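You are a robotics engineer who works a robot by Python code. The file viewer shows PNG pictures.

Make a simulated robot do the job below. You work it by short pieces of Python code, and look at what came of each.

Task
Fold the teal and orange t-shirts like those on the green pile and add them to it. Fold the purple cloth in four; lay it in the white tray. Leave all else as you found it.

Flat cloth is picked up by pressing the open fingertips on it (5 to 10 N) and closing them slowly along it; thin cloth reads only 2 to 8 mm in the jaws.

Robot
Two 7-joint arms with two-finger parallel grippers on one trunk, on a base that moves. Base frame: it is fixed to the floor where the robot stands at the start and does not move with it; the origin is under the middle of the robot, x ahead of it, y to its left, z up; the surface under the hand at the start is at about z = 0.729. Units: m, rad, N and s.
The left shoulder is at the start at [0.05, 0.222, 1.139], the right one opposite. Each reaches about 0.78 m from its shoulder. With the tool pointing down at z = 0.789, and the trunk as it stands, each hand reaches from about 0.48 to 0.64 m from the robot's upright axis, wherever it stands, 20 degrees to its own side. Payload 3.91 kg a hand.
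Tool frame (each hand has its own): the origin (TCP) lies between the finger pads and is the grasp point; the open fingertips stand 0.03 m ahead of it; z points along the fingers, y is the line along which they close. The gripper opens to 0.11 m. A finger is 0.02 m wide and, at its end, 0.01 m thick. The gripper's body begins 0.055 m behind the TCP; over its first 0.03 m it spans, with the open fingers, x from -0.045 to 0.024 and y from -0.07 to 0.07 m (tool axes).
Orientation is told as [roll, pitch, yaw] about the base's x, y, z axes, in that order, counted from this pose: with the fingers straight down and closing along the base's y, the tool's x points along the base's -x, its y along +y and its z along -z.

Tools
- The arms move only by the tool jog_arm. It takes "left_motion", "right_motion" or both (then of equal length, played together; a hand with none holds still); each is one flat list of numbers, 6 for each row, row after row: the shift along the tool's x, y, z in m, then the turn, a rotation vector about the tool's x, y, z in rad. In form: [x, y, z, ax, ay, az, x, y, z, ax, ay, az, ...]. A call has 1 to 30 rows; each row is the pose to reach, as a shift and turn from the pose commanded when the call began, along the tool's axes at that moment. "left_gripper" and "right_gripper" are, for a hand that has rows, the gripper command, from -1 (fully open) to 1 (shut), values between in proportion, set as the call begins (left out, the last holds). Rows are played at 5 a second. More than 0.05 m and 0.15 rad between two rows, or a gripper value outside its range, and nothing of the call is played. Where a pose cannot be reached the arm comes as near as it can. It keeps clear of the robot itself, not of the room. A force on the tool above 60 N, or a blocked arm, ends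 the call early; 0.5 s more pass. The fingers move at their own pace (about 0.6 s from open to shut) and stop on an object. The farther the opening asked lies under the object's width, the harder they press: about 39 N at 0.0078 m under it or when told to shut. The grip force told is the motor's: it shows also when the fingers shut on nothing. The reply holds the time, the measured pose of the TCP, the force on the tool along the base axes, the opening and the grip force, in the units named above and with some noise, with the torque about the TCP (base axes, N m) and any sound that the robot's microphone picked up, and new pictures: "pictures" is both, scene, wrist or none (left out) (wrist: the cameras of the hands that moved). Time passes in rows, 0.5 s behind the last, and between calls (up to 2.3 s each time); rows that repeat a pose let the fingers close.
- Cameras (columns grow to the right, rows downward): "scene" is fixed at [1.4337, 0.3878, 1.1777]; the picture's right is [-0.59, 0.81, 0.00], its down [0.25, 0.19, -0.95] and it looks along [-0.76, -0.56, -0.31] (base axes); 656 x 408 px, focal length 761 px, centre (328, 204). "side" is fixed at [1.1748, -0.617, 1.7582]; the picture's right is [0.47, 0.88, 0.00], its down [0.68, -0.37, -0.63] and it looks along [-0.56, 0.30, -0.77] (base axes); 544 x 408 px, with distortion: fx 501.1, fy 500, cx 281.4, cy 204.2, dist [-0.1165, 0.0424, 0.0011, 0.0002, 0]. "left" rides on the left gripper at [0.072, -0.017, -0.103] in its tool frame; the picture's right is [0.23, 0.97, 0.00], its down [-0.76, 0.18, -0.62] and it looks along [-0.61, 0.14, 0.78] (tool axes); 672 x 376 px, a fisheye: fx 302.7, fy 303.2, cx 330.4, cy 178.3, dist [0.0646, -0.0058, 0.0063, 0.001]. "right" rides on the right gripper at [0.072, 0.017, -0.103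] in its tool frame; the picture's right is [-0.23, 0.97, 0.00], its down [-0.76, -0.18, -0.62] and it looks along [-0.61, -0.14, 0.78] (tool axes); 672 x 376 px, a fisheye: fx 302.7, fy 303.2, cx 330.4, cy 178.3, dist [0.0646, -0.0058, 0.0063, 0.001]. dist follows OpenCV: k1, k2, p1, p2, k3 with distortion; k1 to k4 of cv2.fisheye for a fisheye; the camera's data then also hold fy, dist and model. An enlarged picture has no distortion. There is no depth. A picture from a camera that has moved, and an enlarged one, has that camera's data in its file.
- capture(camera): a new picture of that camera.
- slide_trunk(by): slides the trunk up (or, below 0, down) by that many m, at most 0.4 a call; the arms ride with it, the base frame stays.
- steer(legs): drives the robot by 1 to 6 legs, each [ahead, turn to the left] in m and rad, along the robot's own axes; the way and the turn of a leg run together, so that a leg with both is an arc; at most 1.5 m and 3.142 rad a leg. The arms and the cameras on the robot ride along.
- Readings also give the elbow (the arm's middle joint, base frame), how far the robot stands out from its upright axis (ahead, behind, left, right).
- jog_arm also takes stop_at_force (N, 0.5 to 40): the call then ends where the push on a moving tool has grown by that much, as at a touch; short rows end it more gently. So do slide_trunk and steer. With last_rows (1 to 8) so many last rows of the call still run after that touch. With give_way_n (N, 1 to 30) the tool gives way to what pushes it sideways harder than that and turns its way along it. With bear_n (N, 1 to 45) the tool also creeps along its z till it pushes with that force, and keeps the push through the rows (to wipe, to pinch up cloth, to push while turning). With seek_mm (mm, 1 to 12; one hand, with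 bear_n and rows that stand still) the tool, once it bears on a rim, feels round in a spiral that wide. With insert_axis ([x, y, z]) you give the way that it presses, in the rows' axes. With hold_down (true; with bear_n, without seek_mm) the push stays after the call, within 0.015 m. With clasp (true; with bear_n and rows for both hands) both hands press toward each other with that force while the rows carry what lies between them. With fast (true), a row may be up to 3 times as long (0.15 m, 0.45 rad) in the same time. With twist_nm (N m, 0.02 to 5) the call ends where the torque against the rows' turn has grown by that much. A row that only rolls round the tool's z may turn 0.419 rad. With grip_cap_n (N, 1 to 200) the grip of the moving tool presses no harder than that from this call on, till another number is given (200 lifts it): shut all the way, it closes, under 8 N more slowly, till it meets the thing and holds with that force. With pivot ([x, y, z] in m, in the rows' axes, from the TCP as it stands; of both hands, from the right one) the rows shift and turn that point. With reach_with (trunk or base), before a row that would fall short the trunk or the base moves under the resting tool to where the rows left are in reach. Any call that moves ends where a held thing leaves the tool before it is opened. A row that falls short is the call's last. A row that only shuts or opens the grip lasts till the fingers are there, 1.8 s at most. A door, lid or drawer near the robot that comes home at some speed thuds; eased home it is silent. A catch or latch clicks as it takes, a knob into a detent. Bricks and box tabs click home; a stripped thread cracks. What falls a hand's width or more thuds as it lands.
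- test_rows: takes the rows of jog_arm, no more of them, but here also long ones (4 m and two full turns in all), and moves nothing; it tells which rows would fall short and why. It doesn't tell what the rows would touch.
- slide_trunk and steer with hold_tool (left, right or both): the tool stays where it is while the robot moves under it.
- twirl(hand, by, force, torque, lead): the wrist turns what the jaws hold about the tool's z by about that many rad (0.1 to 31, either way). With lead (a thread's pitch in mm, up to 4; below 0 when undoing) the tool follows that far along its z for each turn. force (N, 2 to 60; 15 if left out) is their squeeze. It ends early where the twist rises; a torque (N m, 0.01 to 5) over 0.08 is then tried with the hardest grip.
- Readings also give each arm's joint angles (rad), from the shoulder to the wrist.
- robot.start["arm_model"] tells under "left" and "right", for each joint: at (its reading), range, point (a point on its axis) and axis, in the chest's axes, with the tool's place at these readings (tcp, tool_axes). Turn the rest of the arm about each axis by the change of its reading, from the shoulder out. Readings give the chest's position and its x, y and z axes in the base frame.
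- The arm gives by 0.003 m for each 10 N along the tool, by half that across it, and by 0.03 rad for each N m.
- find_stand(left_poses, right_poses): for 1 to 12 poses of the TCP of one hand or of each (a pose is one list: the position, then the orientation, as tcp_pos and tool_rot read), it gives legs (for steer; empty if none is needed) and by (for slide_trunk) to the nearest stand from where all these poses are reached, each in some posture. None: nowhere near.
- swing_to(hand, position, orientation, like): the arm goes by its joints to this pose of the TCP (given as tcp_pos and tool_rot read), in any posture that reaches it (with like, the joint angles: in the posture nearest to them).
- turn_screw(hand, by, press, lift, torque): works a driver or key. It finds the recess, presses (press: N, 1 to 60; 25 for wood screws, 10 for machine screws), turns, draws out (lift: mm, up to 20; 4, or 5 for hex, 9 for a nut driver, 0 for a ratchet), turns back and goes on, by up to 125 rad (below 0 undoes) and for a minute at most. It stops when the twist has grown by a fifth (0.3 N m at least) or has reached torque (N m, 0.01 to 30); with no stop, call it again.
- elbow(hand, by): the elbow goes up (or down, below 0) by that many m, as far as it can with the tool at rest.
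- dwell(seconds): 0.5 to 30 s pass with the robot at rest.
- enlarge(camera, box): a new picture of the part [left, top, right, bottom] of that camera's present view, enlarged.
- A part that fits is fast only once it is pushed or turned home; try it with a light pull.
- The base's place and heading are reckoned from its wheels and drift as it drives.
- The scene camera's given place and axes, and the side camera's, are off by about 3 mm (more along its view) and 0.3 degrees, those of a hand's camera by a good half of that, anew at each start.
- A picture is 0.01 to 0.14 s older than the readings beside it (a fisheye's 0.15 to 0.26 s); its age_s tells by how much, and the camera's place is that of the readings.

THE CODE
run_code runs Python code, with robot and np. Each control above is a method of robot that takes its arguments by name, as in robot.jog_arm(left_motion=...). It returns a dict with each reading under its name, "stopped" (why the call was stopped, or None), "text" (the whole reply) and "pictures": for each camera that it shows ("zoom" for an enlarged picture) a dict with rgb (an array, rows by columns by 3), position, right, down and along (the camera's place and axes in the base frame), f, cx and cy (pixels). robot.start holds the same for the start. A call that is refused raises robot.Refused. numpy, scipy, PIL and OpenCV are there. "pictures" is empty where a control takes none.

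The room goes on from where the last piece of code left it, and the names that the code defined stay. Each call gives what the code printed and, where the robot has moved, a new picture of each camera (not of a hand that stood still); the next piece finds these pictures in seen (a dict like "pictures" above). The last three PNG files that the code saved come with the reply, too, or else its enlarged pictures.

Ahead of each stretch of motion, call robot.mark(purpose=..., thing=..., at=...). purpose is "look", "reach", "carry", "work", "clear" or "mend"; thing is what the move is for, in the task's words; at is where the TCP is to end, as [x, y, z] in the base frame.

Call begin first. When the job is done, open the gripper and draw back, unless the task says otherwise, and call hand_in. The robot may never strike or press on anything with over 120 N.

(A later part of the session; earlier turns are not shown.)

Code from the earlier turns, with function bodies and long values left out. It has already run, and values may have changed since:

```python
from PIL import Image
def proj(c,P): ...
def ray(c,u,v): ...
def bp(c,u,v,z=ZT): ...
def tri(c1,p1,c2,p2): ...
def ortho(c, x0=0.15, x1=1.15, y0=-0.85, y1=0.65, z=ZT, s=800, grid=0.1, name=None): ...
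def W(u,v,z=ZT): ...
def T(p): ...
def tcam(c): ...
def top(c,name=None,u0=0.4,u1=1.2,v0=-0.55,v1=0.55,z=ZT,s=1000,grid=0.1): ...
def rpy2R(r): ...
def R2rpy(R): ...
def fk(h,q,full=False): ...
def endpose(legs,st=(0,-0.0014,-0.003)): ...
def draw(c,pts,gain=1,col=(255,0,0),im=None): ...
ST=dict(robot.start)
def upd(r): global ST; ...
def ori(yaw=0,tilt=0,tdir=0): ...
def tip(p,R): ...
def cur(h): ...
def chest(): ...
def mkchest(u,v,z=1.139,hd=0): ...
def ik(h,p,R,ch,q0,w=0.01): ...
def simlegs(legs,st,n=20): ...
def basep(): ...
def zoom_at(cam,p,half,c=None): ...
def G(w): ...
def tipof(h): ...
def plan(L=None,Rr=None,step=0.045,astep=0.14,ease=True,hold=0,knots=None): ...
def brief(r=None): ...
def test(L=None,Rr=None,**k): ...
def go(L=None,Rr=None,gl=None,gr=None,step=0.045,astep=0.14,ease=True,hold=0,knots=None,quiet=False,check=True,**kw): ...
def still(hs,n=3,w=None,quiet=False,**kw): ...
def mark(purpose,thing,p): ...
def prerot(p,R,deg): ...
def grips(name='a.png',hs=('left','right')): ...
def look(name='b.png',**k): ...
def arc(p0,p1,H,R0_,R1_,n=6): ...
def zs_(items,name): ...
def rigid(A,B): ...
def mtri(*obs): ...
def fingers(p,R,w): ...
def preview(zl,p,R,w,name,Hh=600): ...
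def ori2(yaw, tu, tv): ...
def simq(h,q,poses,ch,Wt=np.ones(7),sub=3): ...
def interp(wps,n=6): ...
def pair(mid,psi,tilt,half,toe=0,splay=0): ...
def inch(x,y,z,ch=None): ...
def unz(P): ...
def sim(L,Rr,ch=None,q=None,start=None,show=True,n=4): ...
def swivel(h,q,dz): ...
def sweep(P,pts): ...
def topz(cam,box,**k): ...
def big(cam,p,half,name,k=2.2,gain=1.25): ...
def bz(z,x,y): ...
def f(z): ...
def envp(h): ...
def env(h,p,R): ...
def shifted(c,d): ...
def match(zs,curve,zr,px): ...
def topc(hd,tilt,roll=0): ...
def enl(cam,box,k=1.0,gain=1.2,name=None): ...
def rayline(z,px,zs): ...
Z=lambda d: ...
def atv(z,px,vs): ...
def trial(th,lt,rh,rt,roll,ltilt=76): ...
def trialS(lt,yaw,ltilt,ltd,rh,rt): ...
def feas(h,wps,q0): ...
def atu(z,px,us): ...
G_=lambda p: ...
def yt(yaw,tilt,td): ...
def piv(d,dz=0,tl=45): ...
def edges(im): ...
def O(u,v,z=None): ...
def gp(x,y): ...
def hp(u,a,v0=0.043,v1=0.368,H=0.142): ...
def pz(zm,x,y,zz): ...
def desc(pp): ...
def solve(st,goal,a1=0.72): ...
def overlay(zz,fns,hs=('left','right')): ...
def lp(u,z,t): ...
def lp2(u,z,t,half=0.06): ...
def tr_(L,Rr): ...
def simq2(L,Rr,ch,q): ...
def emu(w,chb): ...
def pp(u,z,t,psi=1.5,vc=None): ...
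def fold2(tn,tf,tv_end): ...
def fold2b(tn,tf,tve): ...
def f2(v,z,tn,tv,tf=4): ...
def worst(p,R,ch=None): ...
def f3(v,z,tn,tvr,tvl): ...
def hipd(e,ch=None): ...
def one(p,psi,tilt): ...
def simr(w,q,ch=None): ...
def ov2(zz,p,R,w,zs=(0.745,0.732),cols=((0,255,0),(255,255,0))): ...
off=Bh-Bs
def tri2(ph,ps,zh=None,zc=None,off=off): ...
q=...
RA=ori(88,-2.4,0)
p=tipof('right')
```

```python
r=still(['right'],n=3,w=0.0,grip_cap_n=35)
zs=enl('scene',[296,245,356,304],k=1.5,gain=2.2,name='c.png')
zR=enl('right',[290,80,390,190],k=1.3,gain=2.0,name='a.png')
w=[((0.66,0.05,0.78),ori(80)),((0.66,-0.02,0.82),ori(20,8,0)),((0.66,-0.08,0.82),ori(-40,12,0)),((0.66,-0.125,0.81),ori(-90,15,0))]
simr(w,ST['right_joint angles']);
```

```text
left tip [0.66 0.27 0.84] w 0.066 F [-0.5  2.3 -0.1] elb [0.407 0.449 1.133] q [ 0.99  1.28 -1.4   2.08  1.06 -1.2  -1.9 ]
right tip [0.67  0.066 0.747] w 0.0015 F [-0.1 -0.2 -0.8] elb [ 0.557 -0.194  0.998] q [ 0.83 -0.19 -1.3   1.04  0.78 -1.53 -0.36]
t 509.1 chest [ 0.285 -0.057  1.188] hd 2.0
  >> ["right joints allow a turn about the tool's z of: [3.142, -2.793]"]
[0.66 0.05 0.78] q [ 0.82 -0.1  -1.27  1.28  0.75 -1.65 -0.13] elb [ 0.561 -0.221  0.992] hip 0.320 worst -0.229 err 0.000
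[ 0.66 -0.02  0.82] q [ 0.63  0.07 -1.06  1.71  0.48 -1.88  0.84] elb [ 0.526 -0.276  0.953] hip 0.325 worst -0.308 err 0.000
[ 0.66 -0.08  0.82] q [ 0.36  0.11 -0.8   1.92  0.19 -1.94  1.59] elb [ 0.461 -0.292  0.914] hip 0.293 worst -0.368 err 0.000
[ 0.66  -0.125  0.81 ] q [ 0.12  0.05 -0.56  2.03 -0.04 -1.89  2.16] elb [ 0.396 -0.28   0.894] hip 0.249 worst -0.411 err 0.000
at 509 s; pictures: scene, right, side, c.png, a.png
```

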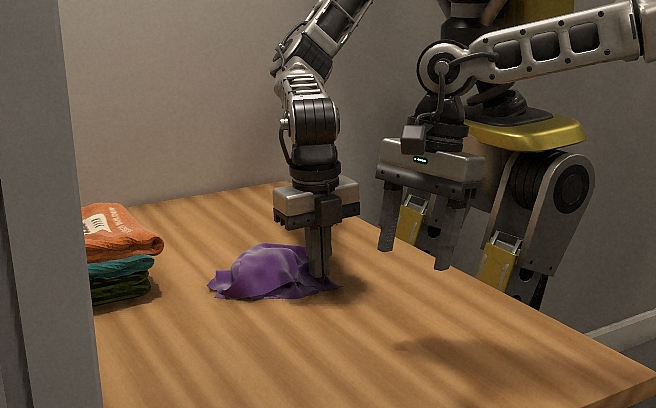

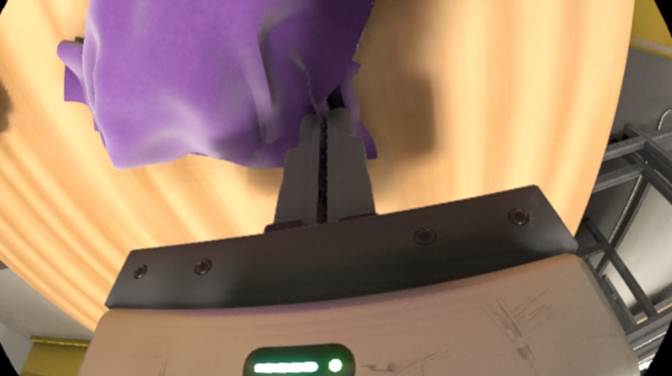

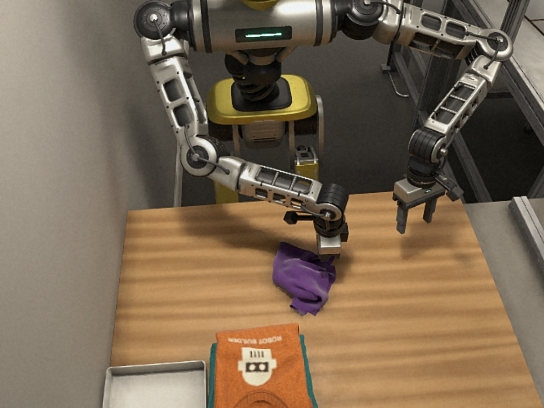

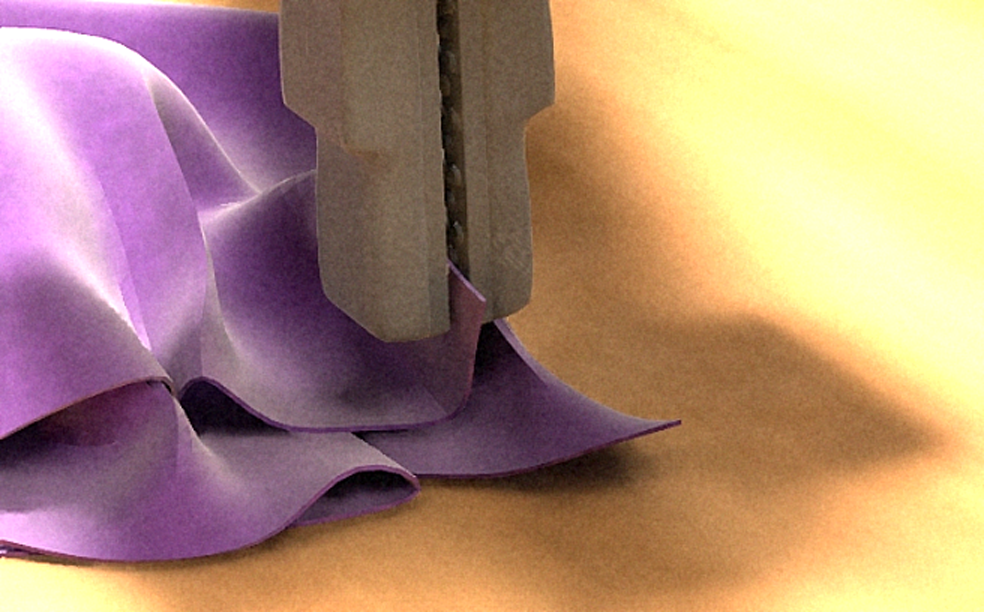

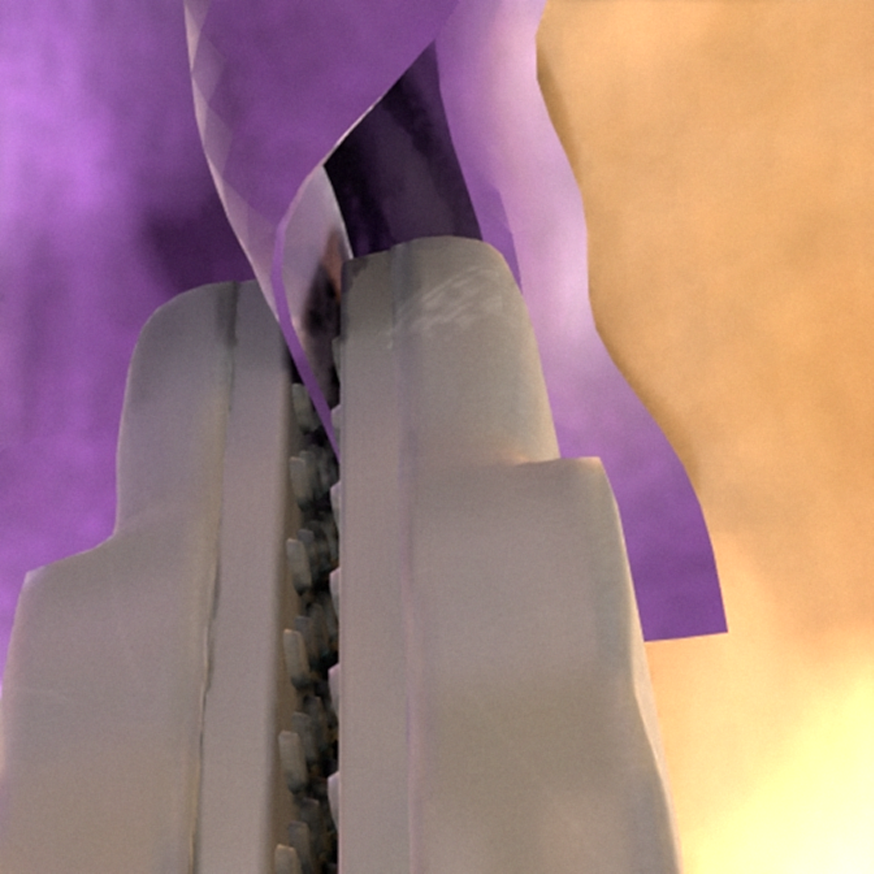

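```python
q0=ST['right_joint angles']
for end in [((0.66,-0.105,0.82),ori2(-90,20,0)),((0.67,-0.105,0.82),ori2(-90,15,-10)),((0.68,-0.10,0.84),ori2(-90,25,-5)),((0.66,-0.105,0.84),ori2(-90,30,0)),((0.68,-0.11,0.80),ori2(-90,10,-10))]:
    w=[((0.662,0.05,0.78),ori(80)),((0.662,-0.02,0.82),ori(20,8,0)),((0.665,-0.075,0.825),ori(-40,14,0)),end]
    q=simr(w[:3],q0) if end[0]==(0.66,-0.105,0.82) else q
    simr([end],q)
```

```text
[0.662 0.05  0.78 ] q [ 0.83 -0.1  -1.27  1.27  0.75 -1.65 -0.14] elb [ 0.561 -0.22   0.993] hip 0.321 worst -0.229 err 0.000
[ 0.662 -0.02   0.82 ] q [ 0.63  0.07 -1.06  1.71  0.48 -1.87  0.83] elb [ 0.527 -0.276  0.953] hip 0.326 worst -0.308 err 0.000
[ 0.665 -0.075  0.825] q [ 0.37  0.1  -0.82  1.92  0.17 -1.93  1.6 ] elb [ 0.463 -0.29   0.915] hip 0.293 worst -0.363 err 0.000
[ 0.66  -0.105  0.82 ] q [ 0.11  0.03 -0.64  2.05 -0.13 -1.85  2.2 ] elb [ 0.392 -0.273  0.894] hip 0.241 worst -0.394 err 0.000
[ 0.67  -0.105  0.82 ] q [ 0.25 -0.03 -0.7   1.88 -0.18 -2.    2.19] elb [ 0.43  -0.253  0.904] hip 0.244 worst -0.356 err 0.000
[ 0.68 -0.1   0.84] q [ 0.19  0.01 -0.72  2.02 -0.23 -1.88  2.21] elb [ 0.414 -0.266  0.898] hip 0.246 worst -0.372 err 0.000
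[ 0.66  -0.105  0.84 ] q [ 0.06  0.08 -0.72  2.16 -0.26 -1.75  2.24] elb [ 0.375 -0.288  0.891] hip 0.248 worst -0.394 err 0.000
[ 0.68 -0.11  0.8 ] q [ 0.28 -0.04 -0.65  1.77 -0.12 -1.99  2.18] elb [ 0.44  -0.25   0.907] hip 0.247 worst -0.355 err 0.000
at 509 s; pictures: none, as the robot has not moved
```

```python
bp0=basep(); print(bp0)
P=simlegs([[-0.135,0.30]],(0.285,-0.057,np.radians(2)));print(P[-1],np.degrees(P[-1,2]))
P2=simlegs([[0.135,0]],P[-1]);print(P2[-1])
chB=mkchest(P[-1,0],P[-1,1],1.238,np.degrees(P[-1,2]))
def cpose(ch,x,y,z,R): return (inch(x,y,z,ch),ch[1]@R)
SF=[(0.425,1.03,40),(0.443,1.016,40),(0.475,0.985,37),(0.547,0.92,30),(0.619,0.858,27),(0.647,0.836,25),(0.612,0.832,27),(0.557,0.828,32),(0.507,0.80,38),(0.475,0.768,42),(0.449,0.744,45)]
w=[((0.662,0.05,0.78),ori(80)),((0.662,-0.02,0.82),ori(20,8,0)),((0.665,-0.09,0.825),ori(-50,14,0))]
q=simr(w,q0)
chA=mkchest(0.285,-0.057,1.188,2)
print('lift in place')
q1=simr([cpose(chA,0.40,-0.09,0.90,ori(-60,30,0)),cpose(chA,0.425,-0.134,0.98,ori(-80,40,0))],q,chA)
print('S fold')
q2=simr([cpose(chB,x,-0.134,z,ori(-90,t,0)) for x,z,t in SF],q1,chB)
```

```text
(np.float64(0.283582241300069), np.float64(-0.058603433510584134), np.float64(0.034189740202712815))
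[ 0.153 -0.082  0.335] 19.188733853924706
[ 0.28  -0.037  0.335]
[0.662 0.05  0.78 ] q [ 0.83 -0.1  -1.27  1.27  0.75 -1.65 -0.14] elb [ 0.561 -0.22   0.993] hip 0.321 worst -0.229 err 0.000
[ 0.662 -0.02   0.82 ] q [ 0.63  0.07 -1.06  1.71  0.48 -1.87  0.83] elb [ 0.527 -0.276  0.953] hip 0.326 worst -0.308 err 0.000
[ 0.665 -0.09   0.825] q [ 0.32  0.11 -0.76  1.96  0.14 -1.94  1.71] elb [ 0.451 -0.293  0.91 ] hip 0.288 worst -0.378 err 0.000
lift in place
[ 0.688 -0.133  0.9  ] q [ 0.31  0.22 -0.69  2.24  0.03 -1.94  1.78] elb [ 0.449 -0.325  0.913] hip 0.314 worst -0.426 err 0.000
[ 0.714 -0.176  0.98 ] q [ 0.36  0.18 -0.49  2.39 -0.   -2.01  1.91] elb [ 0.465 -0.318  0.919] hip 0.317 worst -0.47 err 0.000
S fold
[ 0.598 -0.069  1.03 ] q [ 0.33  0.13 -0.46  2.39 -0.05 -2.    2.02] elb [ 0.39  -0.266  0.964] hip 0.300 worst -0.393 err 0.000
[ 0.615 -0.063  1.016] q [ 0.32  0.14 -0.44  2.32 -0.04 -1.92  2.02] elb [ 0.389 -0.269  0.963] hip 0.301 worst -0.392 err 0.000
[ 0.645 -0.052  0.985] q [ 0.34  0.13 -0.42  2.14 -0.   -1.82  2.  ] elb [ 0.394 -0.266  0.965] hip 0.304 worst -0.384 err 0.000
[ 0.713 -0.028  0.92 ] q [ 0.47  0.09 -0.38  1.7   0.07 -1.62  1.96] elb [ 0.423 -0.244  0.982] hip 0.315 worst -0.345 err 0.000
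[ 0.781 -0.005  0.858] q [ 0.66  0.03 -0.37  1.16  0.1  -1.33  1.91] elb [ 0.46  -0.211  1.014] hip 0.333 worst -0.281 err 0.000
[0.808 0.004 0.836] q [ 0.8  -0.02 -0.36  0.85  0.12 -1.19  1.87] elb [ 0.482 -0.189  1.043] hip 0.346 worst -0.24 err 0.000
[ 0.775 -0.007  0.832] q [ 0.62  0.03 -0.38  1.14  0.08 -1.27  1.92] elb [ 0.451 -0.214  1.007] hip 0.327 worst -0.28 err 0.000
[ 0.723 -0.025  0.828] q [ 0.38  0.09 -0.4   1.49  0.01 -1.28  1.98] elb [ 0.399 -0.252  0.969] hip 0.299 worst -0.329 err 0.000
[ 0.676 -0.042  0.8  ] q [ 0.15  0.14 -0.44  1.66 -0.11 -1.13  2.07] elb [ 0.342 -0.287  0.948] hip 0.279 worst -0.359 err 0.000
[ 0.645 -0.052  0.768] q [ 0.    0.16 -0.46  1.67 -0.23 -0.96  2.15] elb [ 0.303 -0.305  0.943] hip 0.270 worst -0.371 err 0.000
[ 0.621 -0.061  0.744] q [-0.1   0.16 -0.46  1.65 -0.36 -0.81  2.23] elb [ 0.274 -0.315  0.942] hip 0.263 worst -0.377 err 0.000
at 509 s; pictures: none, as the robot has not moved
```

```python
pL,RL=cur('left'); print(np.degrees(np.arctan2(-RL[0,1],RL[1,1])), RL[:,2])
sim([((0.66,0.2,0.82),ori(-90,2,0)),((0.665,0.10,0.78),ori(-90,0,0)),((0.665,0.08,0.731),ori(-90,0,0))],None)
mark('mend','purple cloth',(0.665,-0.085,0.825))
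r=go(None,[((0.664,0.055,0.775),ori(84)),((0.662,-0.01,0.818),ori(25,7,0))],step=0.035,astep=0.145)
zs=enl('scene',[190,190,380,320],k=1.3,gain=1.6,name='c.png')
```

```text
-157.63722510239592 [ 0.204  0.024 -0.979]
left elbow v 0.320..0.441 zmin 1.017 err 0.0000 0.000 end q [ 0.84  0.58 -1.42  1.68  0.94 -1.38 -0.49] elb [0.519 0.32  1.017]
left tip [0.66 0.27 0.84] w 0.066 F [-0.4  2.2  0. ] elb [0.407 0.449 1.134] q [ 0.99  1.28 -1.4   2.08  1.06 -1.19 -1.9 ]
right tip [ 0.662 -0.009  0.819] w 0.0015 F [-0.6 -0.8 -1.5] elb [ 0.534 -0.268  0.959] q [ 0.66  0.05 -1.08  1.66  0.52 -1.86  0.76]
t 511.3 chest [ 0.285 -0.057  1.188] hd 2.0
  >> ["right joints allow a turn about the tool's z of: [1.396, -4.189]"]
at 511 s; pictures: scene, right, side, c.png
```

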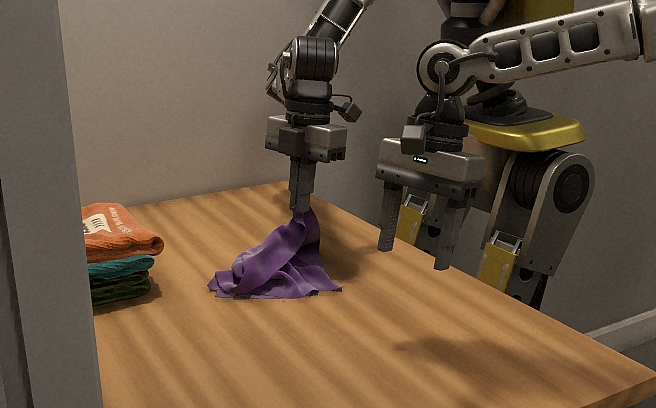

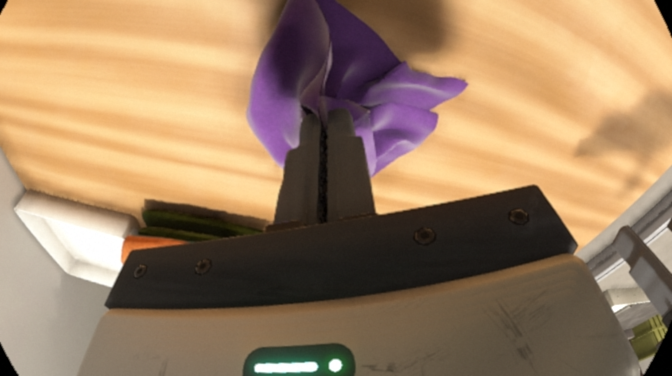

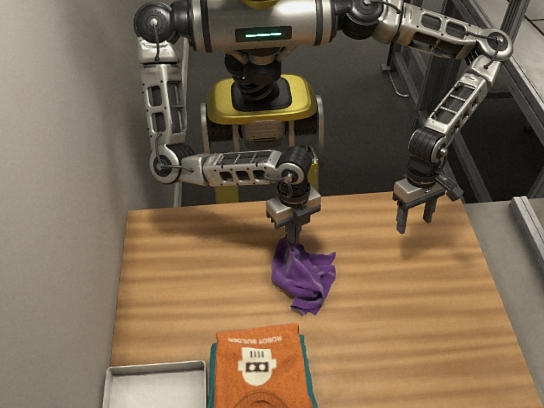

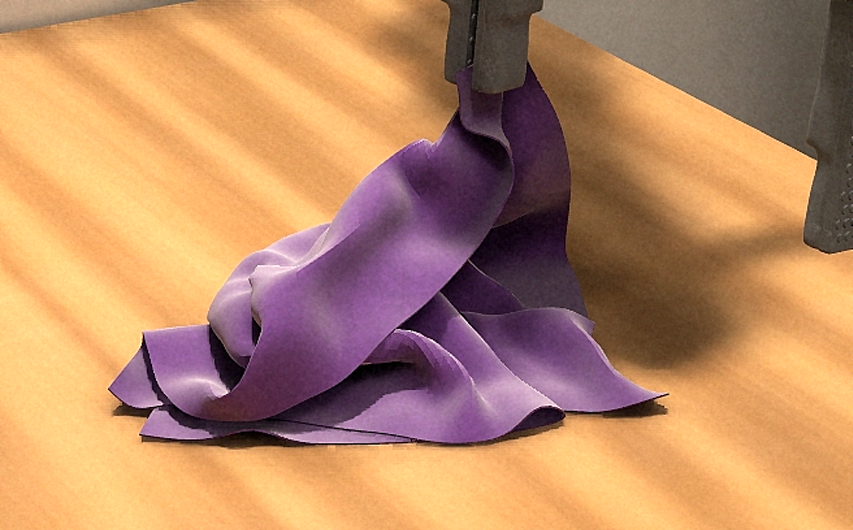

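```python
zR=enl('right',[380,30,500,150],k=1.2,gain=1.5,name='a.png')
print(pz(zs,668,394,0.733)+off, pz(zs,565,412,0.732)+off, pz(zs,592,325,0.735)+off)
wR=[((0.664,-0.06,0.826),ori(-15,11,0)),((0.665,-0.095,0.825),ori(-50,14,0))]
wL=[((0.66,0.18,0.82),ori(-118,5,0)),((0.662,0.09,0.775),ori(-88,0,0))]
simr(wR,ST['right_joint angles']); sim(wL,None)
test(wL,wR)
```

```text
[0.645 0.092 0.733] [0.682 0.085 0.732] [0.639 0.031 0.735]
[ 0.664 -0.06   0.826] q [ 0.49  0.12 -0.91  1.86  0.32 -1.93  1.29] elb [ 0.493 -0.293  0.931] hip 0.314 worst -0.348 err 0.000
[ 0.665 -0.095  0.825] q [ 0.32  0.13 -0.75  1.97  0.15 -1.94  1.71] elb [ 0.451 -0.298  0.911] hip 0.292 worst -0.383 err 0.000
left elbow v 0.336..0.441 zmin 1.030 err 0.0001 0.000 end q [ 0.86  0.64 -1.35  1.81  0.98 -1.49 -0.45] elb [0.515 0.336 1.03 ]
{'left': 11, 'right': 11} every row is in reach
at 511 s; pictures: scene, side, a.png
```

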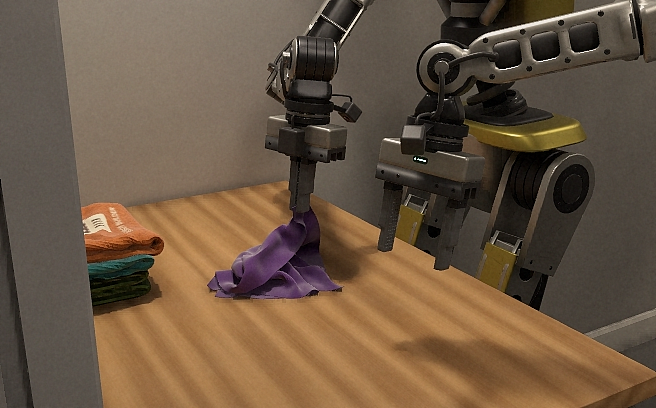

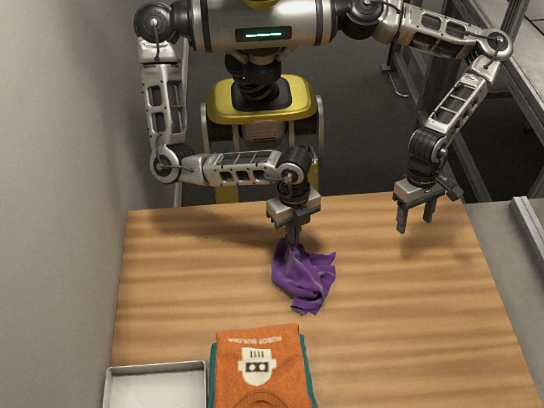

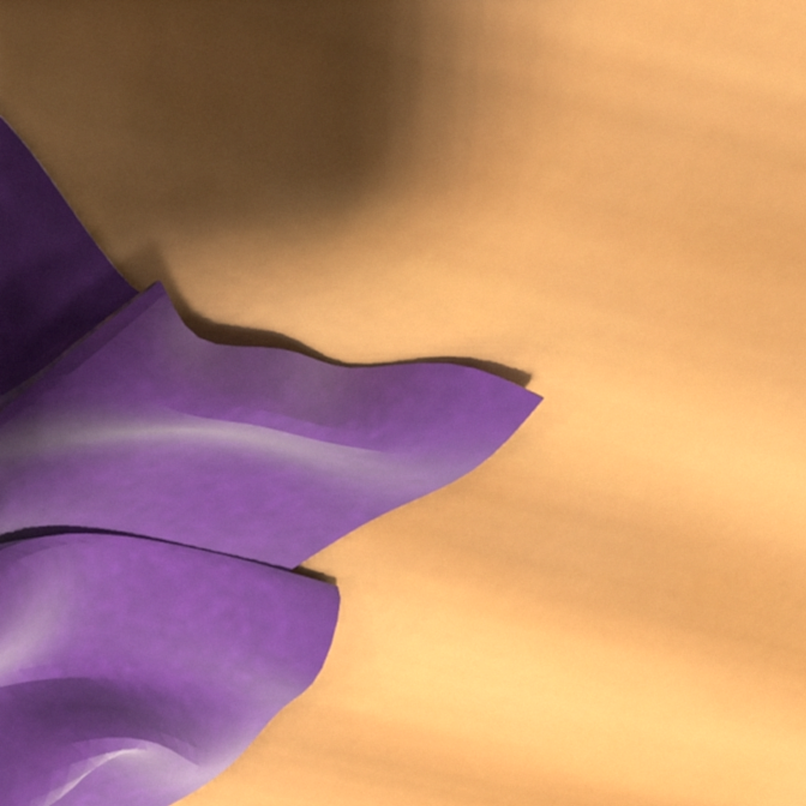

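```python
mark('mend','purple cloth',(0.66,0.075,0.731))
r=go(wL,wR,gl=0.045)
zL=enl('left',[230,20,450,200],k=1.3,gain=1.4)
Image.fromarray(ov2(zL,(0.657,0.072),ori(-88),0.045,zs=(0.74,0.731))).save('a.png')
zs=enl('scene',[190,190,380,320],k=1.3,gain=1.6,name='c.png')
```

```text
left tip [0.662 0.09  0.774] w 0.045 F [0.4 1.5 1.4] elb [0.518 0.336 1.031] q [ 0.88  0.64 -1.36  1.8   0.98 -1.49 -0.44]
right tip [ 0.665 -0.096  0.825] w 0.0015 F [-0.5 -1.2 -0.8] elb [ 0.45  -0.298  0.91 ] q [ 0.32  0.13 -0.75  1.97  0.14 -1.94  1.7 ]
t 514.0 chest [ 0.285 -0.057  1.187] hd 2.0
  >> ["left joints allow a turn about the tool's z of: [2.793, -4.189]", "right joints allow a turn about the tool's z of: [0.698, -5.934]"]
at 514 s; pictures: scene, right, left, side, a.png, c.png
```

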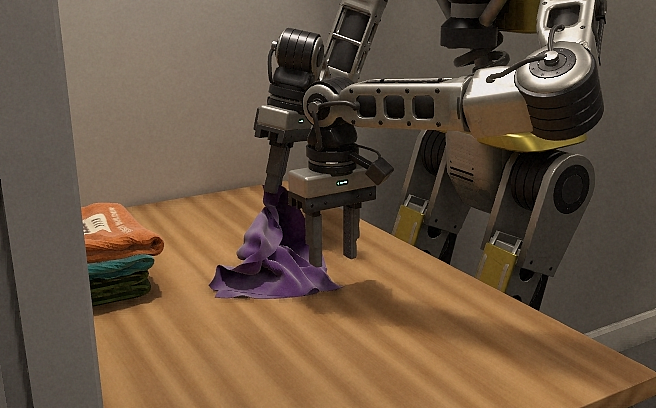

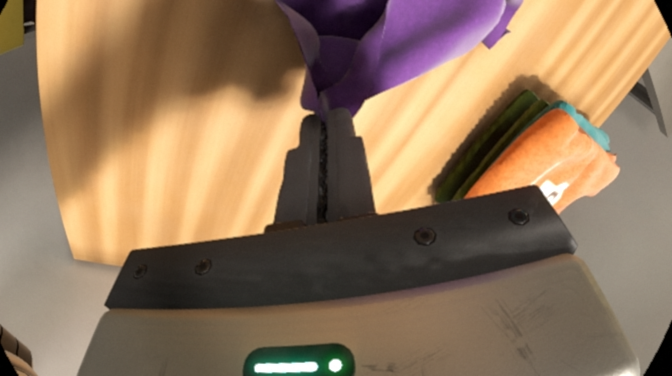

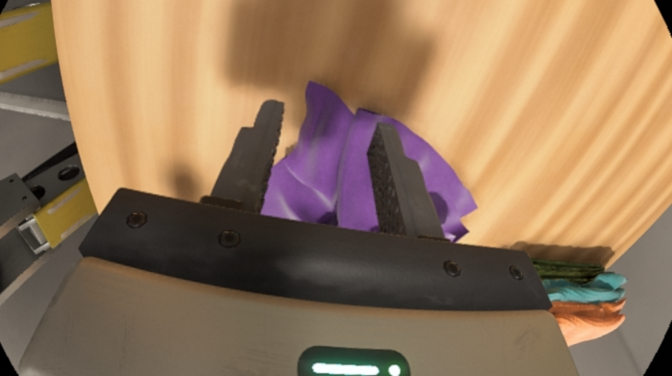

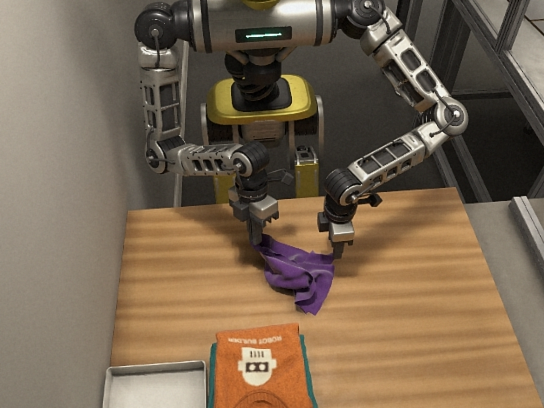

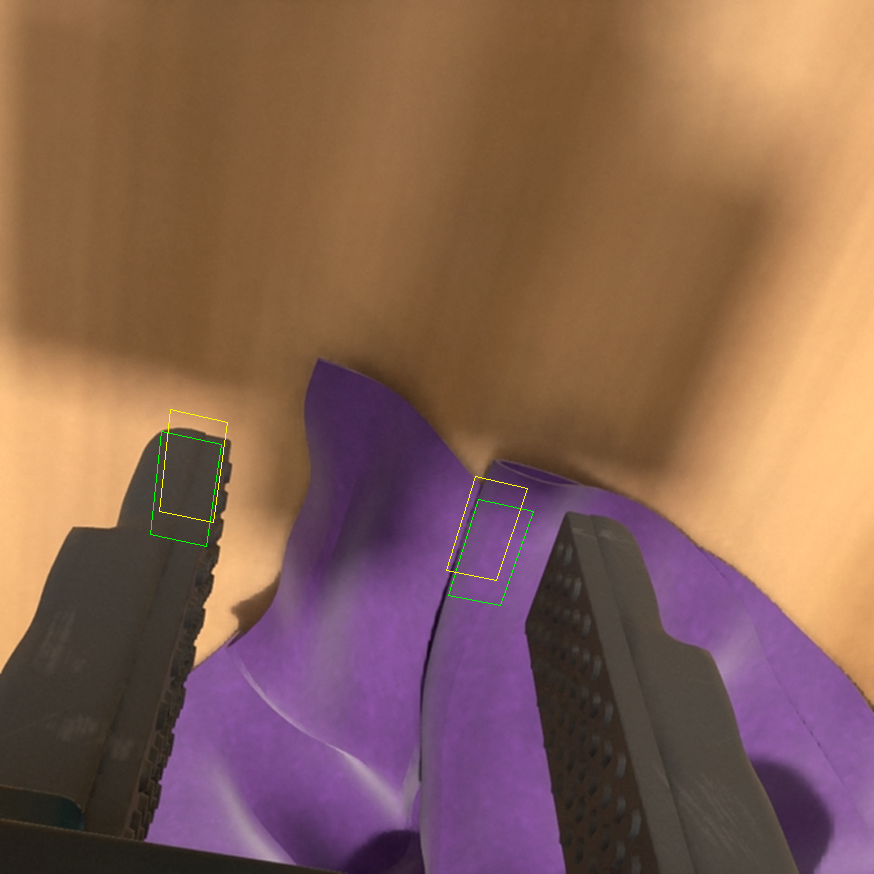

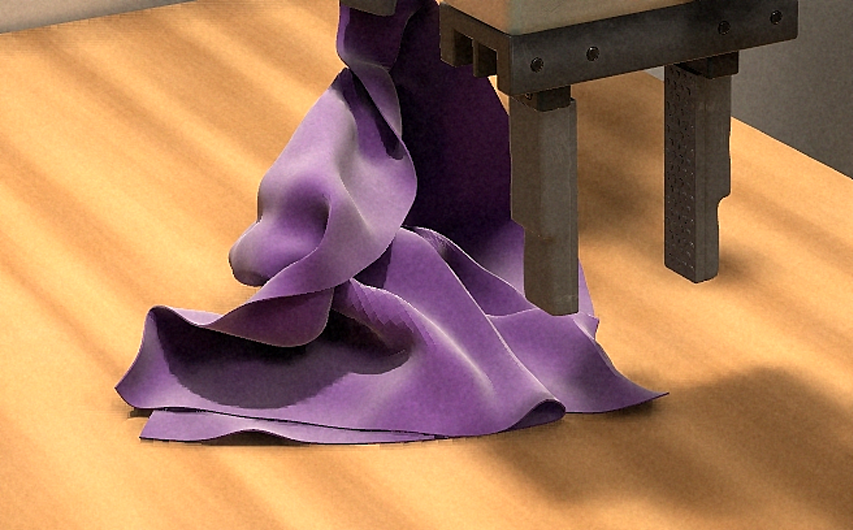

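```python
RB=ori(-88,1.5,0)
go([((0.654,0.078,0.75),RB),((0.652,0.076,0.735),RB)],None,step=0.02,quiet=True)
r=still(['left'],n=3,bear_n=7)
zL=enl('left',[230,20,450,200],k=1.2,gain=1.4,name='b.png')
p=tipof('left')
go([(p+np.array([0.012,0.0004,0]),ori(-88,2.2,0))],None,gl=0.016,step=0.0045,ease=False,hold=1,bear_n=7)
zL=enl('left',[230,20,450,200],k=1.2,gain=1.4,name='a.png')
zs=enl('scene',[290,245,370,310],k=1.3,gain=2.0,name='c.png')
```

```text
left tip [0.654 0.076 0.73 ] w 0.0446 F [-0.1  5.7  8.4] elb [0.51  0.323 1.01 ] q [ 0.8   0.59 -1.41  1.74  0.87 -1.39 -0.41]
right tip [ 0.664 -0.096  0.825] w 0.0015 F [-0.5 -1.3 -0.6] elb [ 0.45  -0.298  0.91 ] q [ 0.32  0.13 -0.75  1.97  0.14 -1.94  1.7 ]
t 516.4 chest [ 0.285 -0.057  1.188] hd 2.0
  >> ["left joints allow a turn about the tool's z of: [2.793, -4.189]"]
left tip [0.664 0.076 0.73 ] w 0.0139 F [-3.3  3.7  7.2] elb [0.514 0.319 1.011] q [ 0.81  0.58 -1.4   1.7   0.88 -1.38 -0.44]
right tip [ 0.665 -0.096  0.825] w 0.0015 F [-0.4 -1.2 -0.6] elb [ 0.45  -0.298  0.91 ] q [ 0.32  0.13 -0.75  1.97  0.14 -1.94  1.7 ]
t 517.5 chest [ 0.284 -0.057  1.187] hd 2.0
  >> ["left joints allow a turn about the tool's z of: [2.793, -4.189]"]
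at 518 s; pictures: scene, left, side, b.png, a.png, c.png
```

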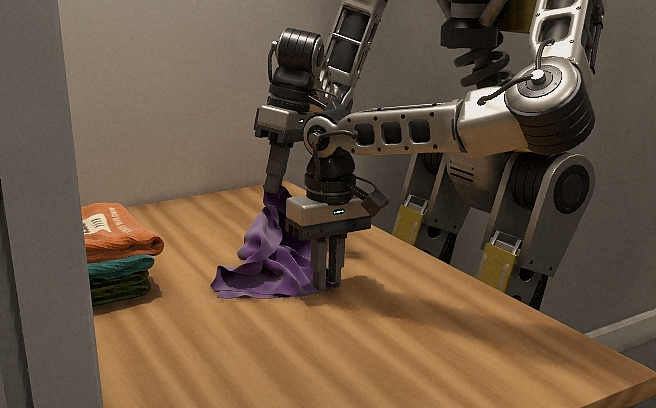

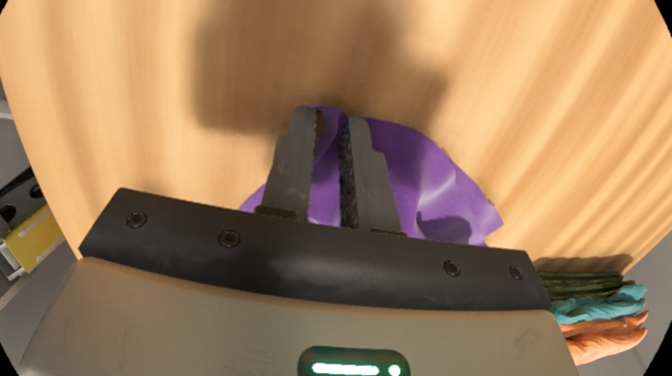

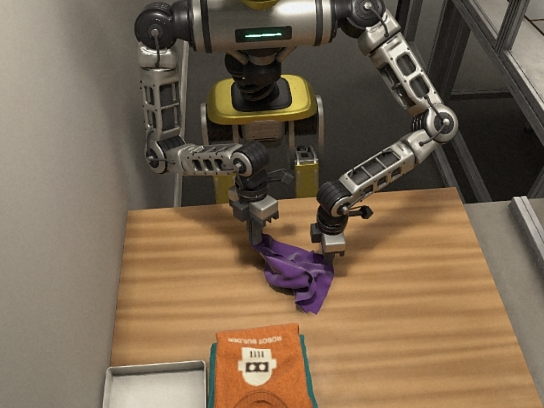

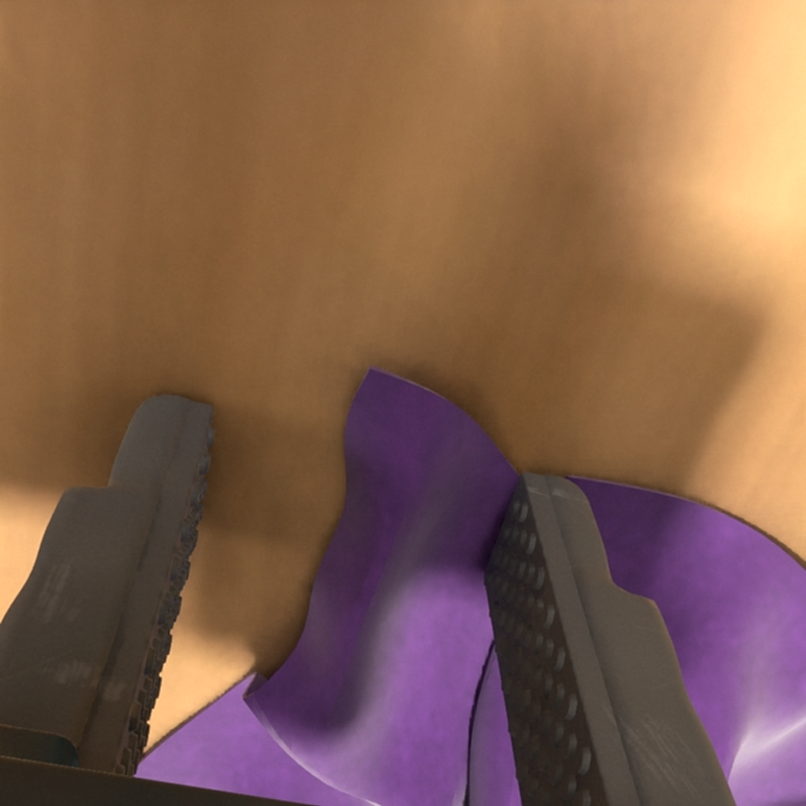

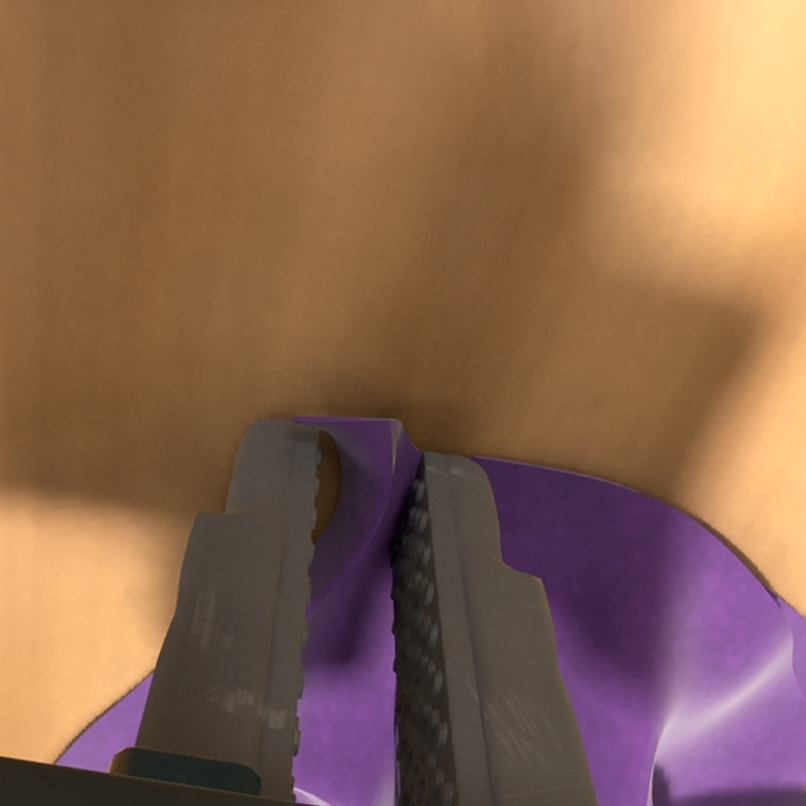

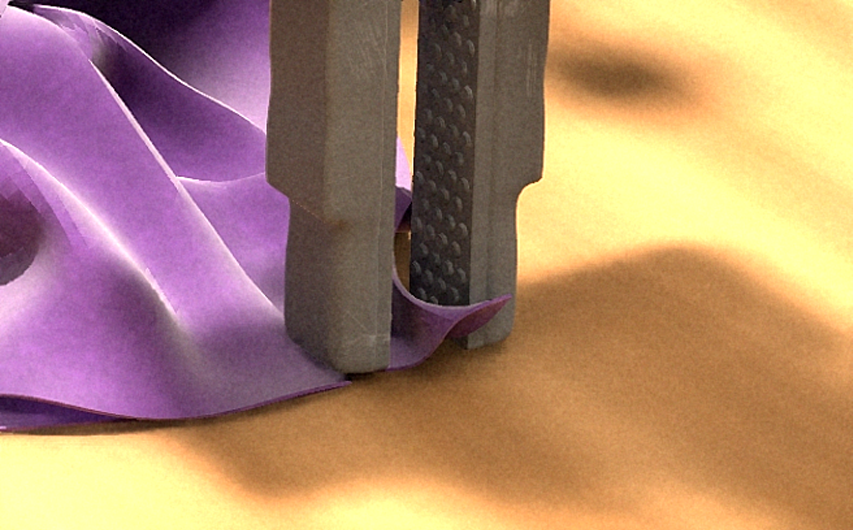

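```python
p=tipof('left')
go([(p+np.array([0.004,0.0,0]),ori(-88,2.2,0))],None,gl=0.0,step=0.0045,ease=False,hold=2,bear_n=6,grip_cap_n=35)
zL=enl('left',[260,60,400,190],k=1.1,gain=1.5,name='b.png')
zs=enl('scene',[290,245,370,310],k=1.3,gain=2.0,name='c.png')
```

```text
left tip [0.669 0.076 0.73 ] w 0.0019 F [-1.6  1.9  3.3] elb [0.515 0.318 1.011] q [ 0.82  0.57 -1.4   1.69  0.88 -1.38 -0.44]
right tip [ 0.665 -0.096  0.825] w 0.0015 F [-0.5 -1.4 -0.8] elb [ 0.45  -0.298  0.91 ] q [ 0.32  0.13 -0.75  1.97  0.14 -1.94  1.7 ]
t 518.5 chest [ 0.285 -0.057  1.187] hd 2.0
  >> ["left joints allow a turn about the tool's z of: [2.793, -4.189]"]
at 518 s; pictures: scene, left, side, b.png, c.png
```

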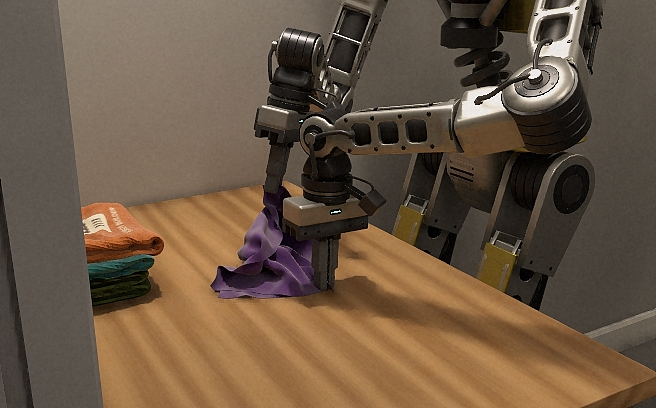

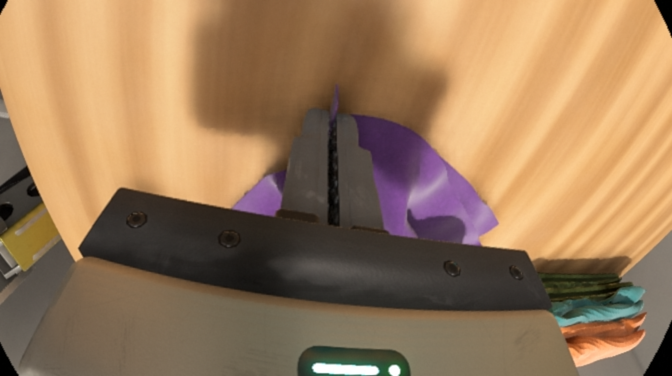

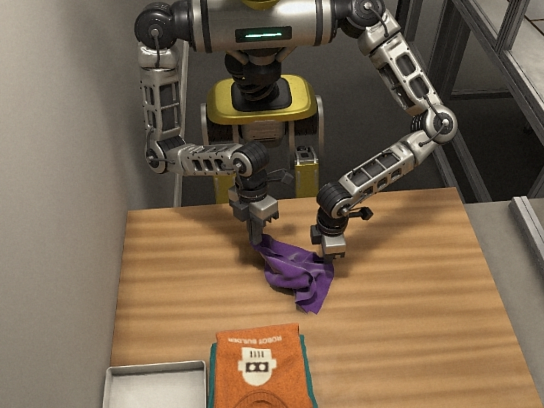

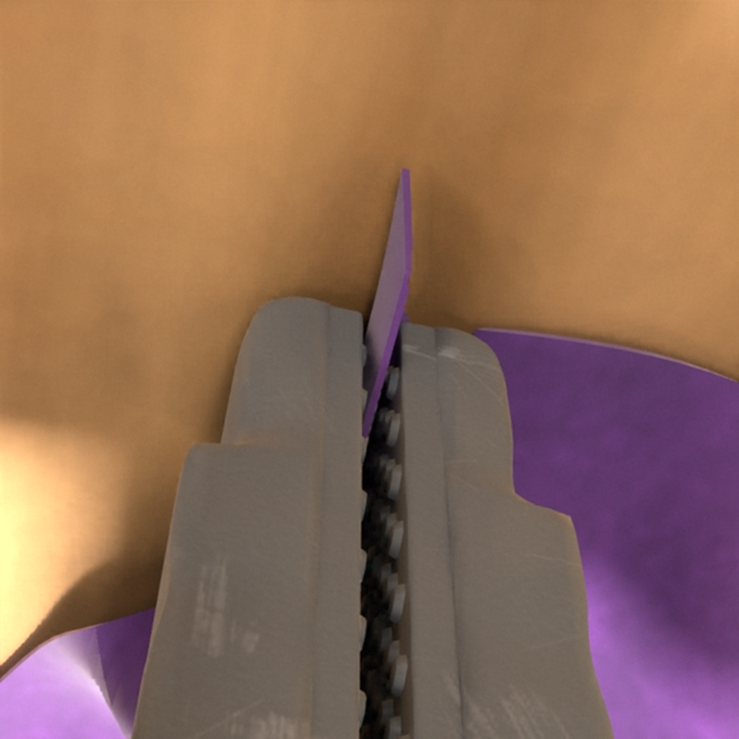

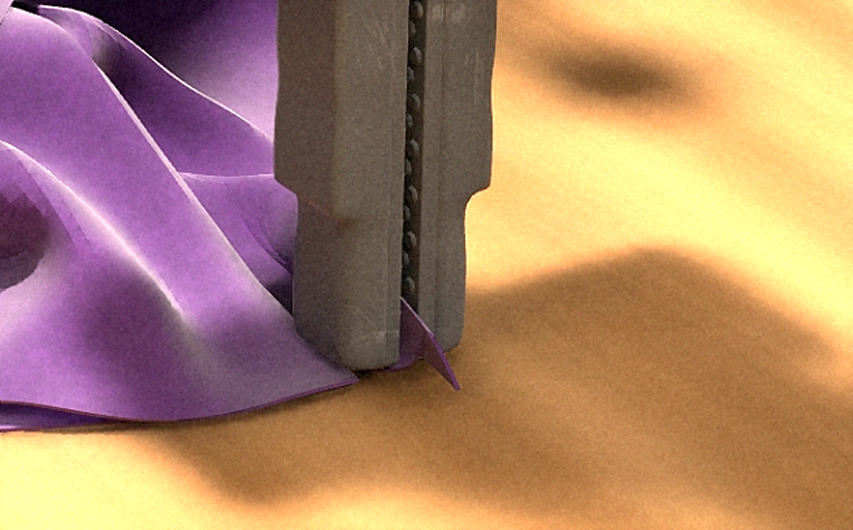

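```python
chU=mkchest(0.285,-0.057,1.238,2)
qR=ST['right_joint angles']; qL=ST['left_joint angles']
for yR in (-0.03,-0.06):
  for xe,te in ((0.45,42),(0.47,42)):
    print('---',yR,xe,te)
    wR=[cpose(chU,0.42,yR-0.01,0.93,ori(-68,28,0)),cpose(chU,xe,yR,1.035,ori(-88,te,0))]
    simr(wR,qR,chU)
    sim([cpose(chU,0.40,yR+0.25,0.88,ori(-90,15,0)),cpose(chU,0.42,yR+0.26,0.94,ori(-90,28,0)),cpose(chU,xe,yR+0.27,1.035,ori(-90,te,0))],None,ch=chU)
```

```text
--- -0.03 0.45 42
[ 0.706 -0.082  0.93 ] q [ 0.35  0.06 -0.74  2.03 -0.05 -1.89  1.91] elb [ 0.459 -0.277  0.963] hip 0.280 worst -0.375 err 0.000
[ 0.736 -0.071  1.035] q [ 0.46 -0.08 -0.71  2.13 -0.25 -1.96  2.12] elb [ 0.487 -0.236  0.98 ] hip 0.269 worst -0.363 err 0.000
left elbow v 0.345..0.440 zmin 1.077 err 0.0000 0.000 end q [ 1.03  1.19 -1.14  2.37  0.71 -1.35 -0.39] elb [0.431 0.44  1.179]
--- -0.03 0.47 42
[ 0.706 -0.082  0.93 ] q [ 0.35  0.06 -0.74  2.03 -0.05 -1.89  1.91] elb [ 0.459 -0.277  0.963] hip 0.280 worst -0.375 err 0.000
[ 0.756 -0.071  1.035] q [ 0.5  -0.08 -0.68  2.06 -0.23 -1.92  2.11] elb [ 0.496 -0.234  0.985] hip 0.275 worst -0.364 err 0.000
left elbow v 0.345..0.435 zmin 1.077 err 0.0000 0.000 end q [ 1.04  1.15 -1.14  2.3   0.72 -1.33 -0.43] elb [0.442 0.435 1.176]
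--- -0.06 0.45 42
[ 0.707 -0.112  0.93 ] q [ 0.32  0.13 -0.68  2.09 -0.01 -1.88  1.88] elb [ 0.452 -0.299  0.961] hip 0.294 worst -0.404 err 0.000
[ 0.737 -0.101  1.035] q [ 0.44 -0.01 -0.65  2.19 -0.2  -1.96  2.08] elb [ 0.483 -0.256  0.976] hip 0.281 worst -0.394 err 0.000
left elbow v 0.340..0.424 zmin 1.075 err 0.0000 0.000 end q [ 1.05  1.07 -1.17  2.38  0.67 -1.45 -0.33] elb [0.46  0.424 1.166]
--- -0.06 0.47 42
[ 0.707 -0.112  0.93 ] q [ 0.32  0.13 -0.68  2.09 -0.01 -1.88  1.88] elb [ 0.452 -0.299  0.961] hip 0.294 worst -0.404 err 0.000
[ 0.757 -0.101  1.035] q [ 0.47 -0.02 -0.62  2.13 -0.17 -1.92  2.07] elb [ 0.492 -0.255  0.981] hip 0.287 worst -0.395 err 0.000
left elbow v 0.340..0.419 zmin 1.075 err 0.0000 0.000 end q [ 1.07  1.04 -1.17  2.3   0.68 -1.43 -0.37] elb [0.469 0.419 1.164]
at 518 s; pictures: none, as the robot has not moved
```

```python
mark('mend','purple cloth',(0.745,0.05,1.035))
r=upd(robot.slide_trunk(by=0.05)); brief(r)
ch=chest()
wR=[cpose(ch,0.405,-0.05,0.905,ori(-62,22,0)),cpose(ch,0.43,-0.048,0.96,ori(-76,34,0))]
wL=[cpose(ch,0.40,0.175,0.87,ori(-90,15,0)),cpose(ch,0.43,0.205,0.96,ori(-90,34,0))]
simr(wR,ST['right_joint angles'])
r=go(wL,wR,step=0.04)
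zs=enl('scene',[150,60,420,330],k=1.2,gain=1.5,name='c.png')
grips()
```

```text
left tip [0.668 0.076 0.777] w 0.0019 F [ 0.9  3.2 -0.5] elb [0.514 0.317 1.061] q [ 0.81  0.57 -1.4   1.68  0.88 -1.38 -0.44]
right tip [ 0.665 -0.096  0.874] w 0.0015 F [-0.8 -1.3 -0.9] elb [ 0.45  -0.299  0.961] q [ 0.32  0.13 -0.76  1.97  0.15 -1.94  1.71]
t 519.7 chest [ 0.285 -0.057  1.238] hd 2.0
[ 0.692 -0.093  0.905] q [ 0.33  0.1  -0.73  2.01  0.04 -1.91  1.83] elb [ 0.455 -0.29   0.962] hip 0.288 worst -0.385 err 0.000
[ 0.717 -0.091  0.96 ] q [ 0.35  0.06 -0.72  2.11 -0.13 -1.88  2.  ] elb [ 0.459 -0.277  0.963] hip 0.280 worst -0.384 err 0.000
left tip [0.709 0.162 0.961] w 0.0019 F [ 2.1  1.  -0.7] elb [0.459 0.416 1.142] q [ 0.93  1.03 -1.24  2.3   0.63 -1.41 -0.32]
right tip [ 0.717 -0.091  0.96 ] w 0.0015 F [-1.2 -1.  -1.3] elb [ 0.46  -0.277  0.963] q [ 0.35  0.06 -0.72  2.11 -0.12 -1.88  2.  ]
t 521.7 chest [ 0.285 -0.057  1.238] hd 2.0
  >> ["left joints allow a turn about the tool's z of: [3.316, -4.538]", "right joints allow a turn about the tool's z of: [0.524, -6.283]"]
at 522 s; pictures: scene, right, left, side, c.png, a.png
```

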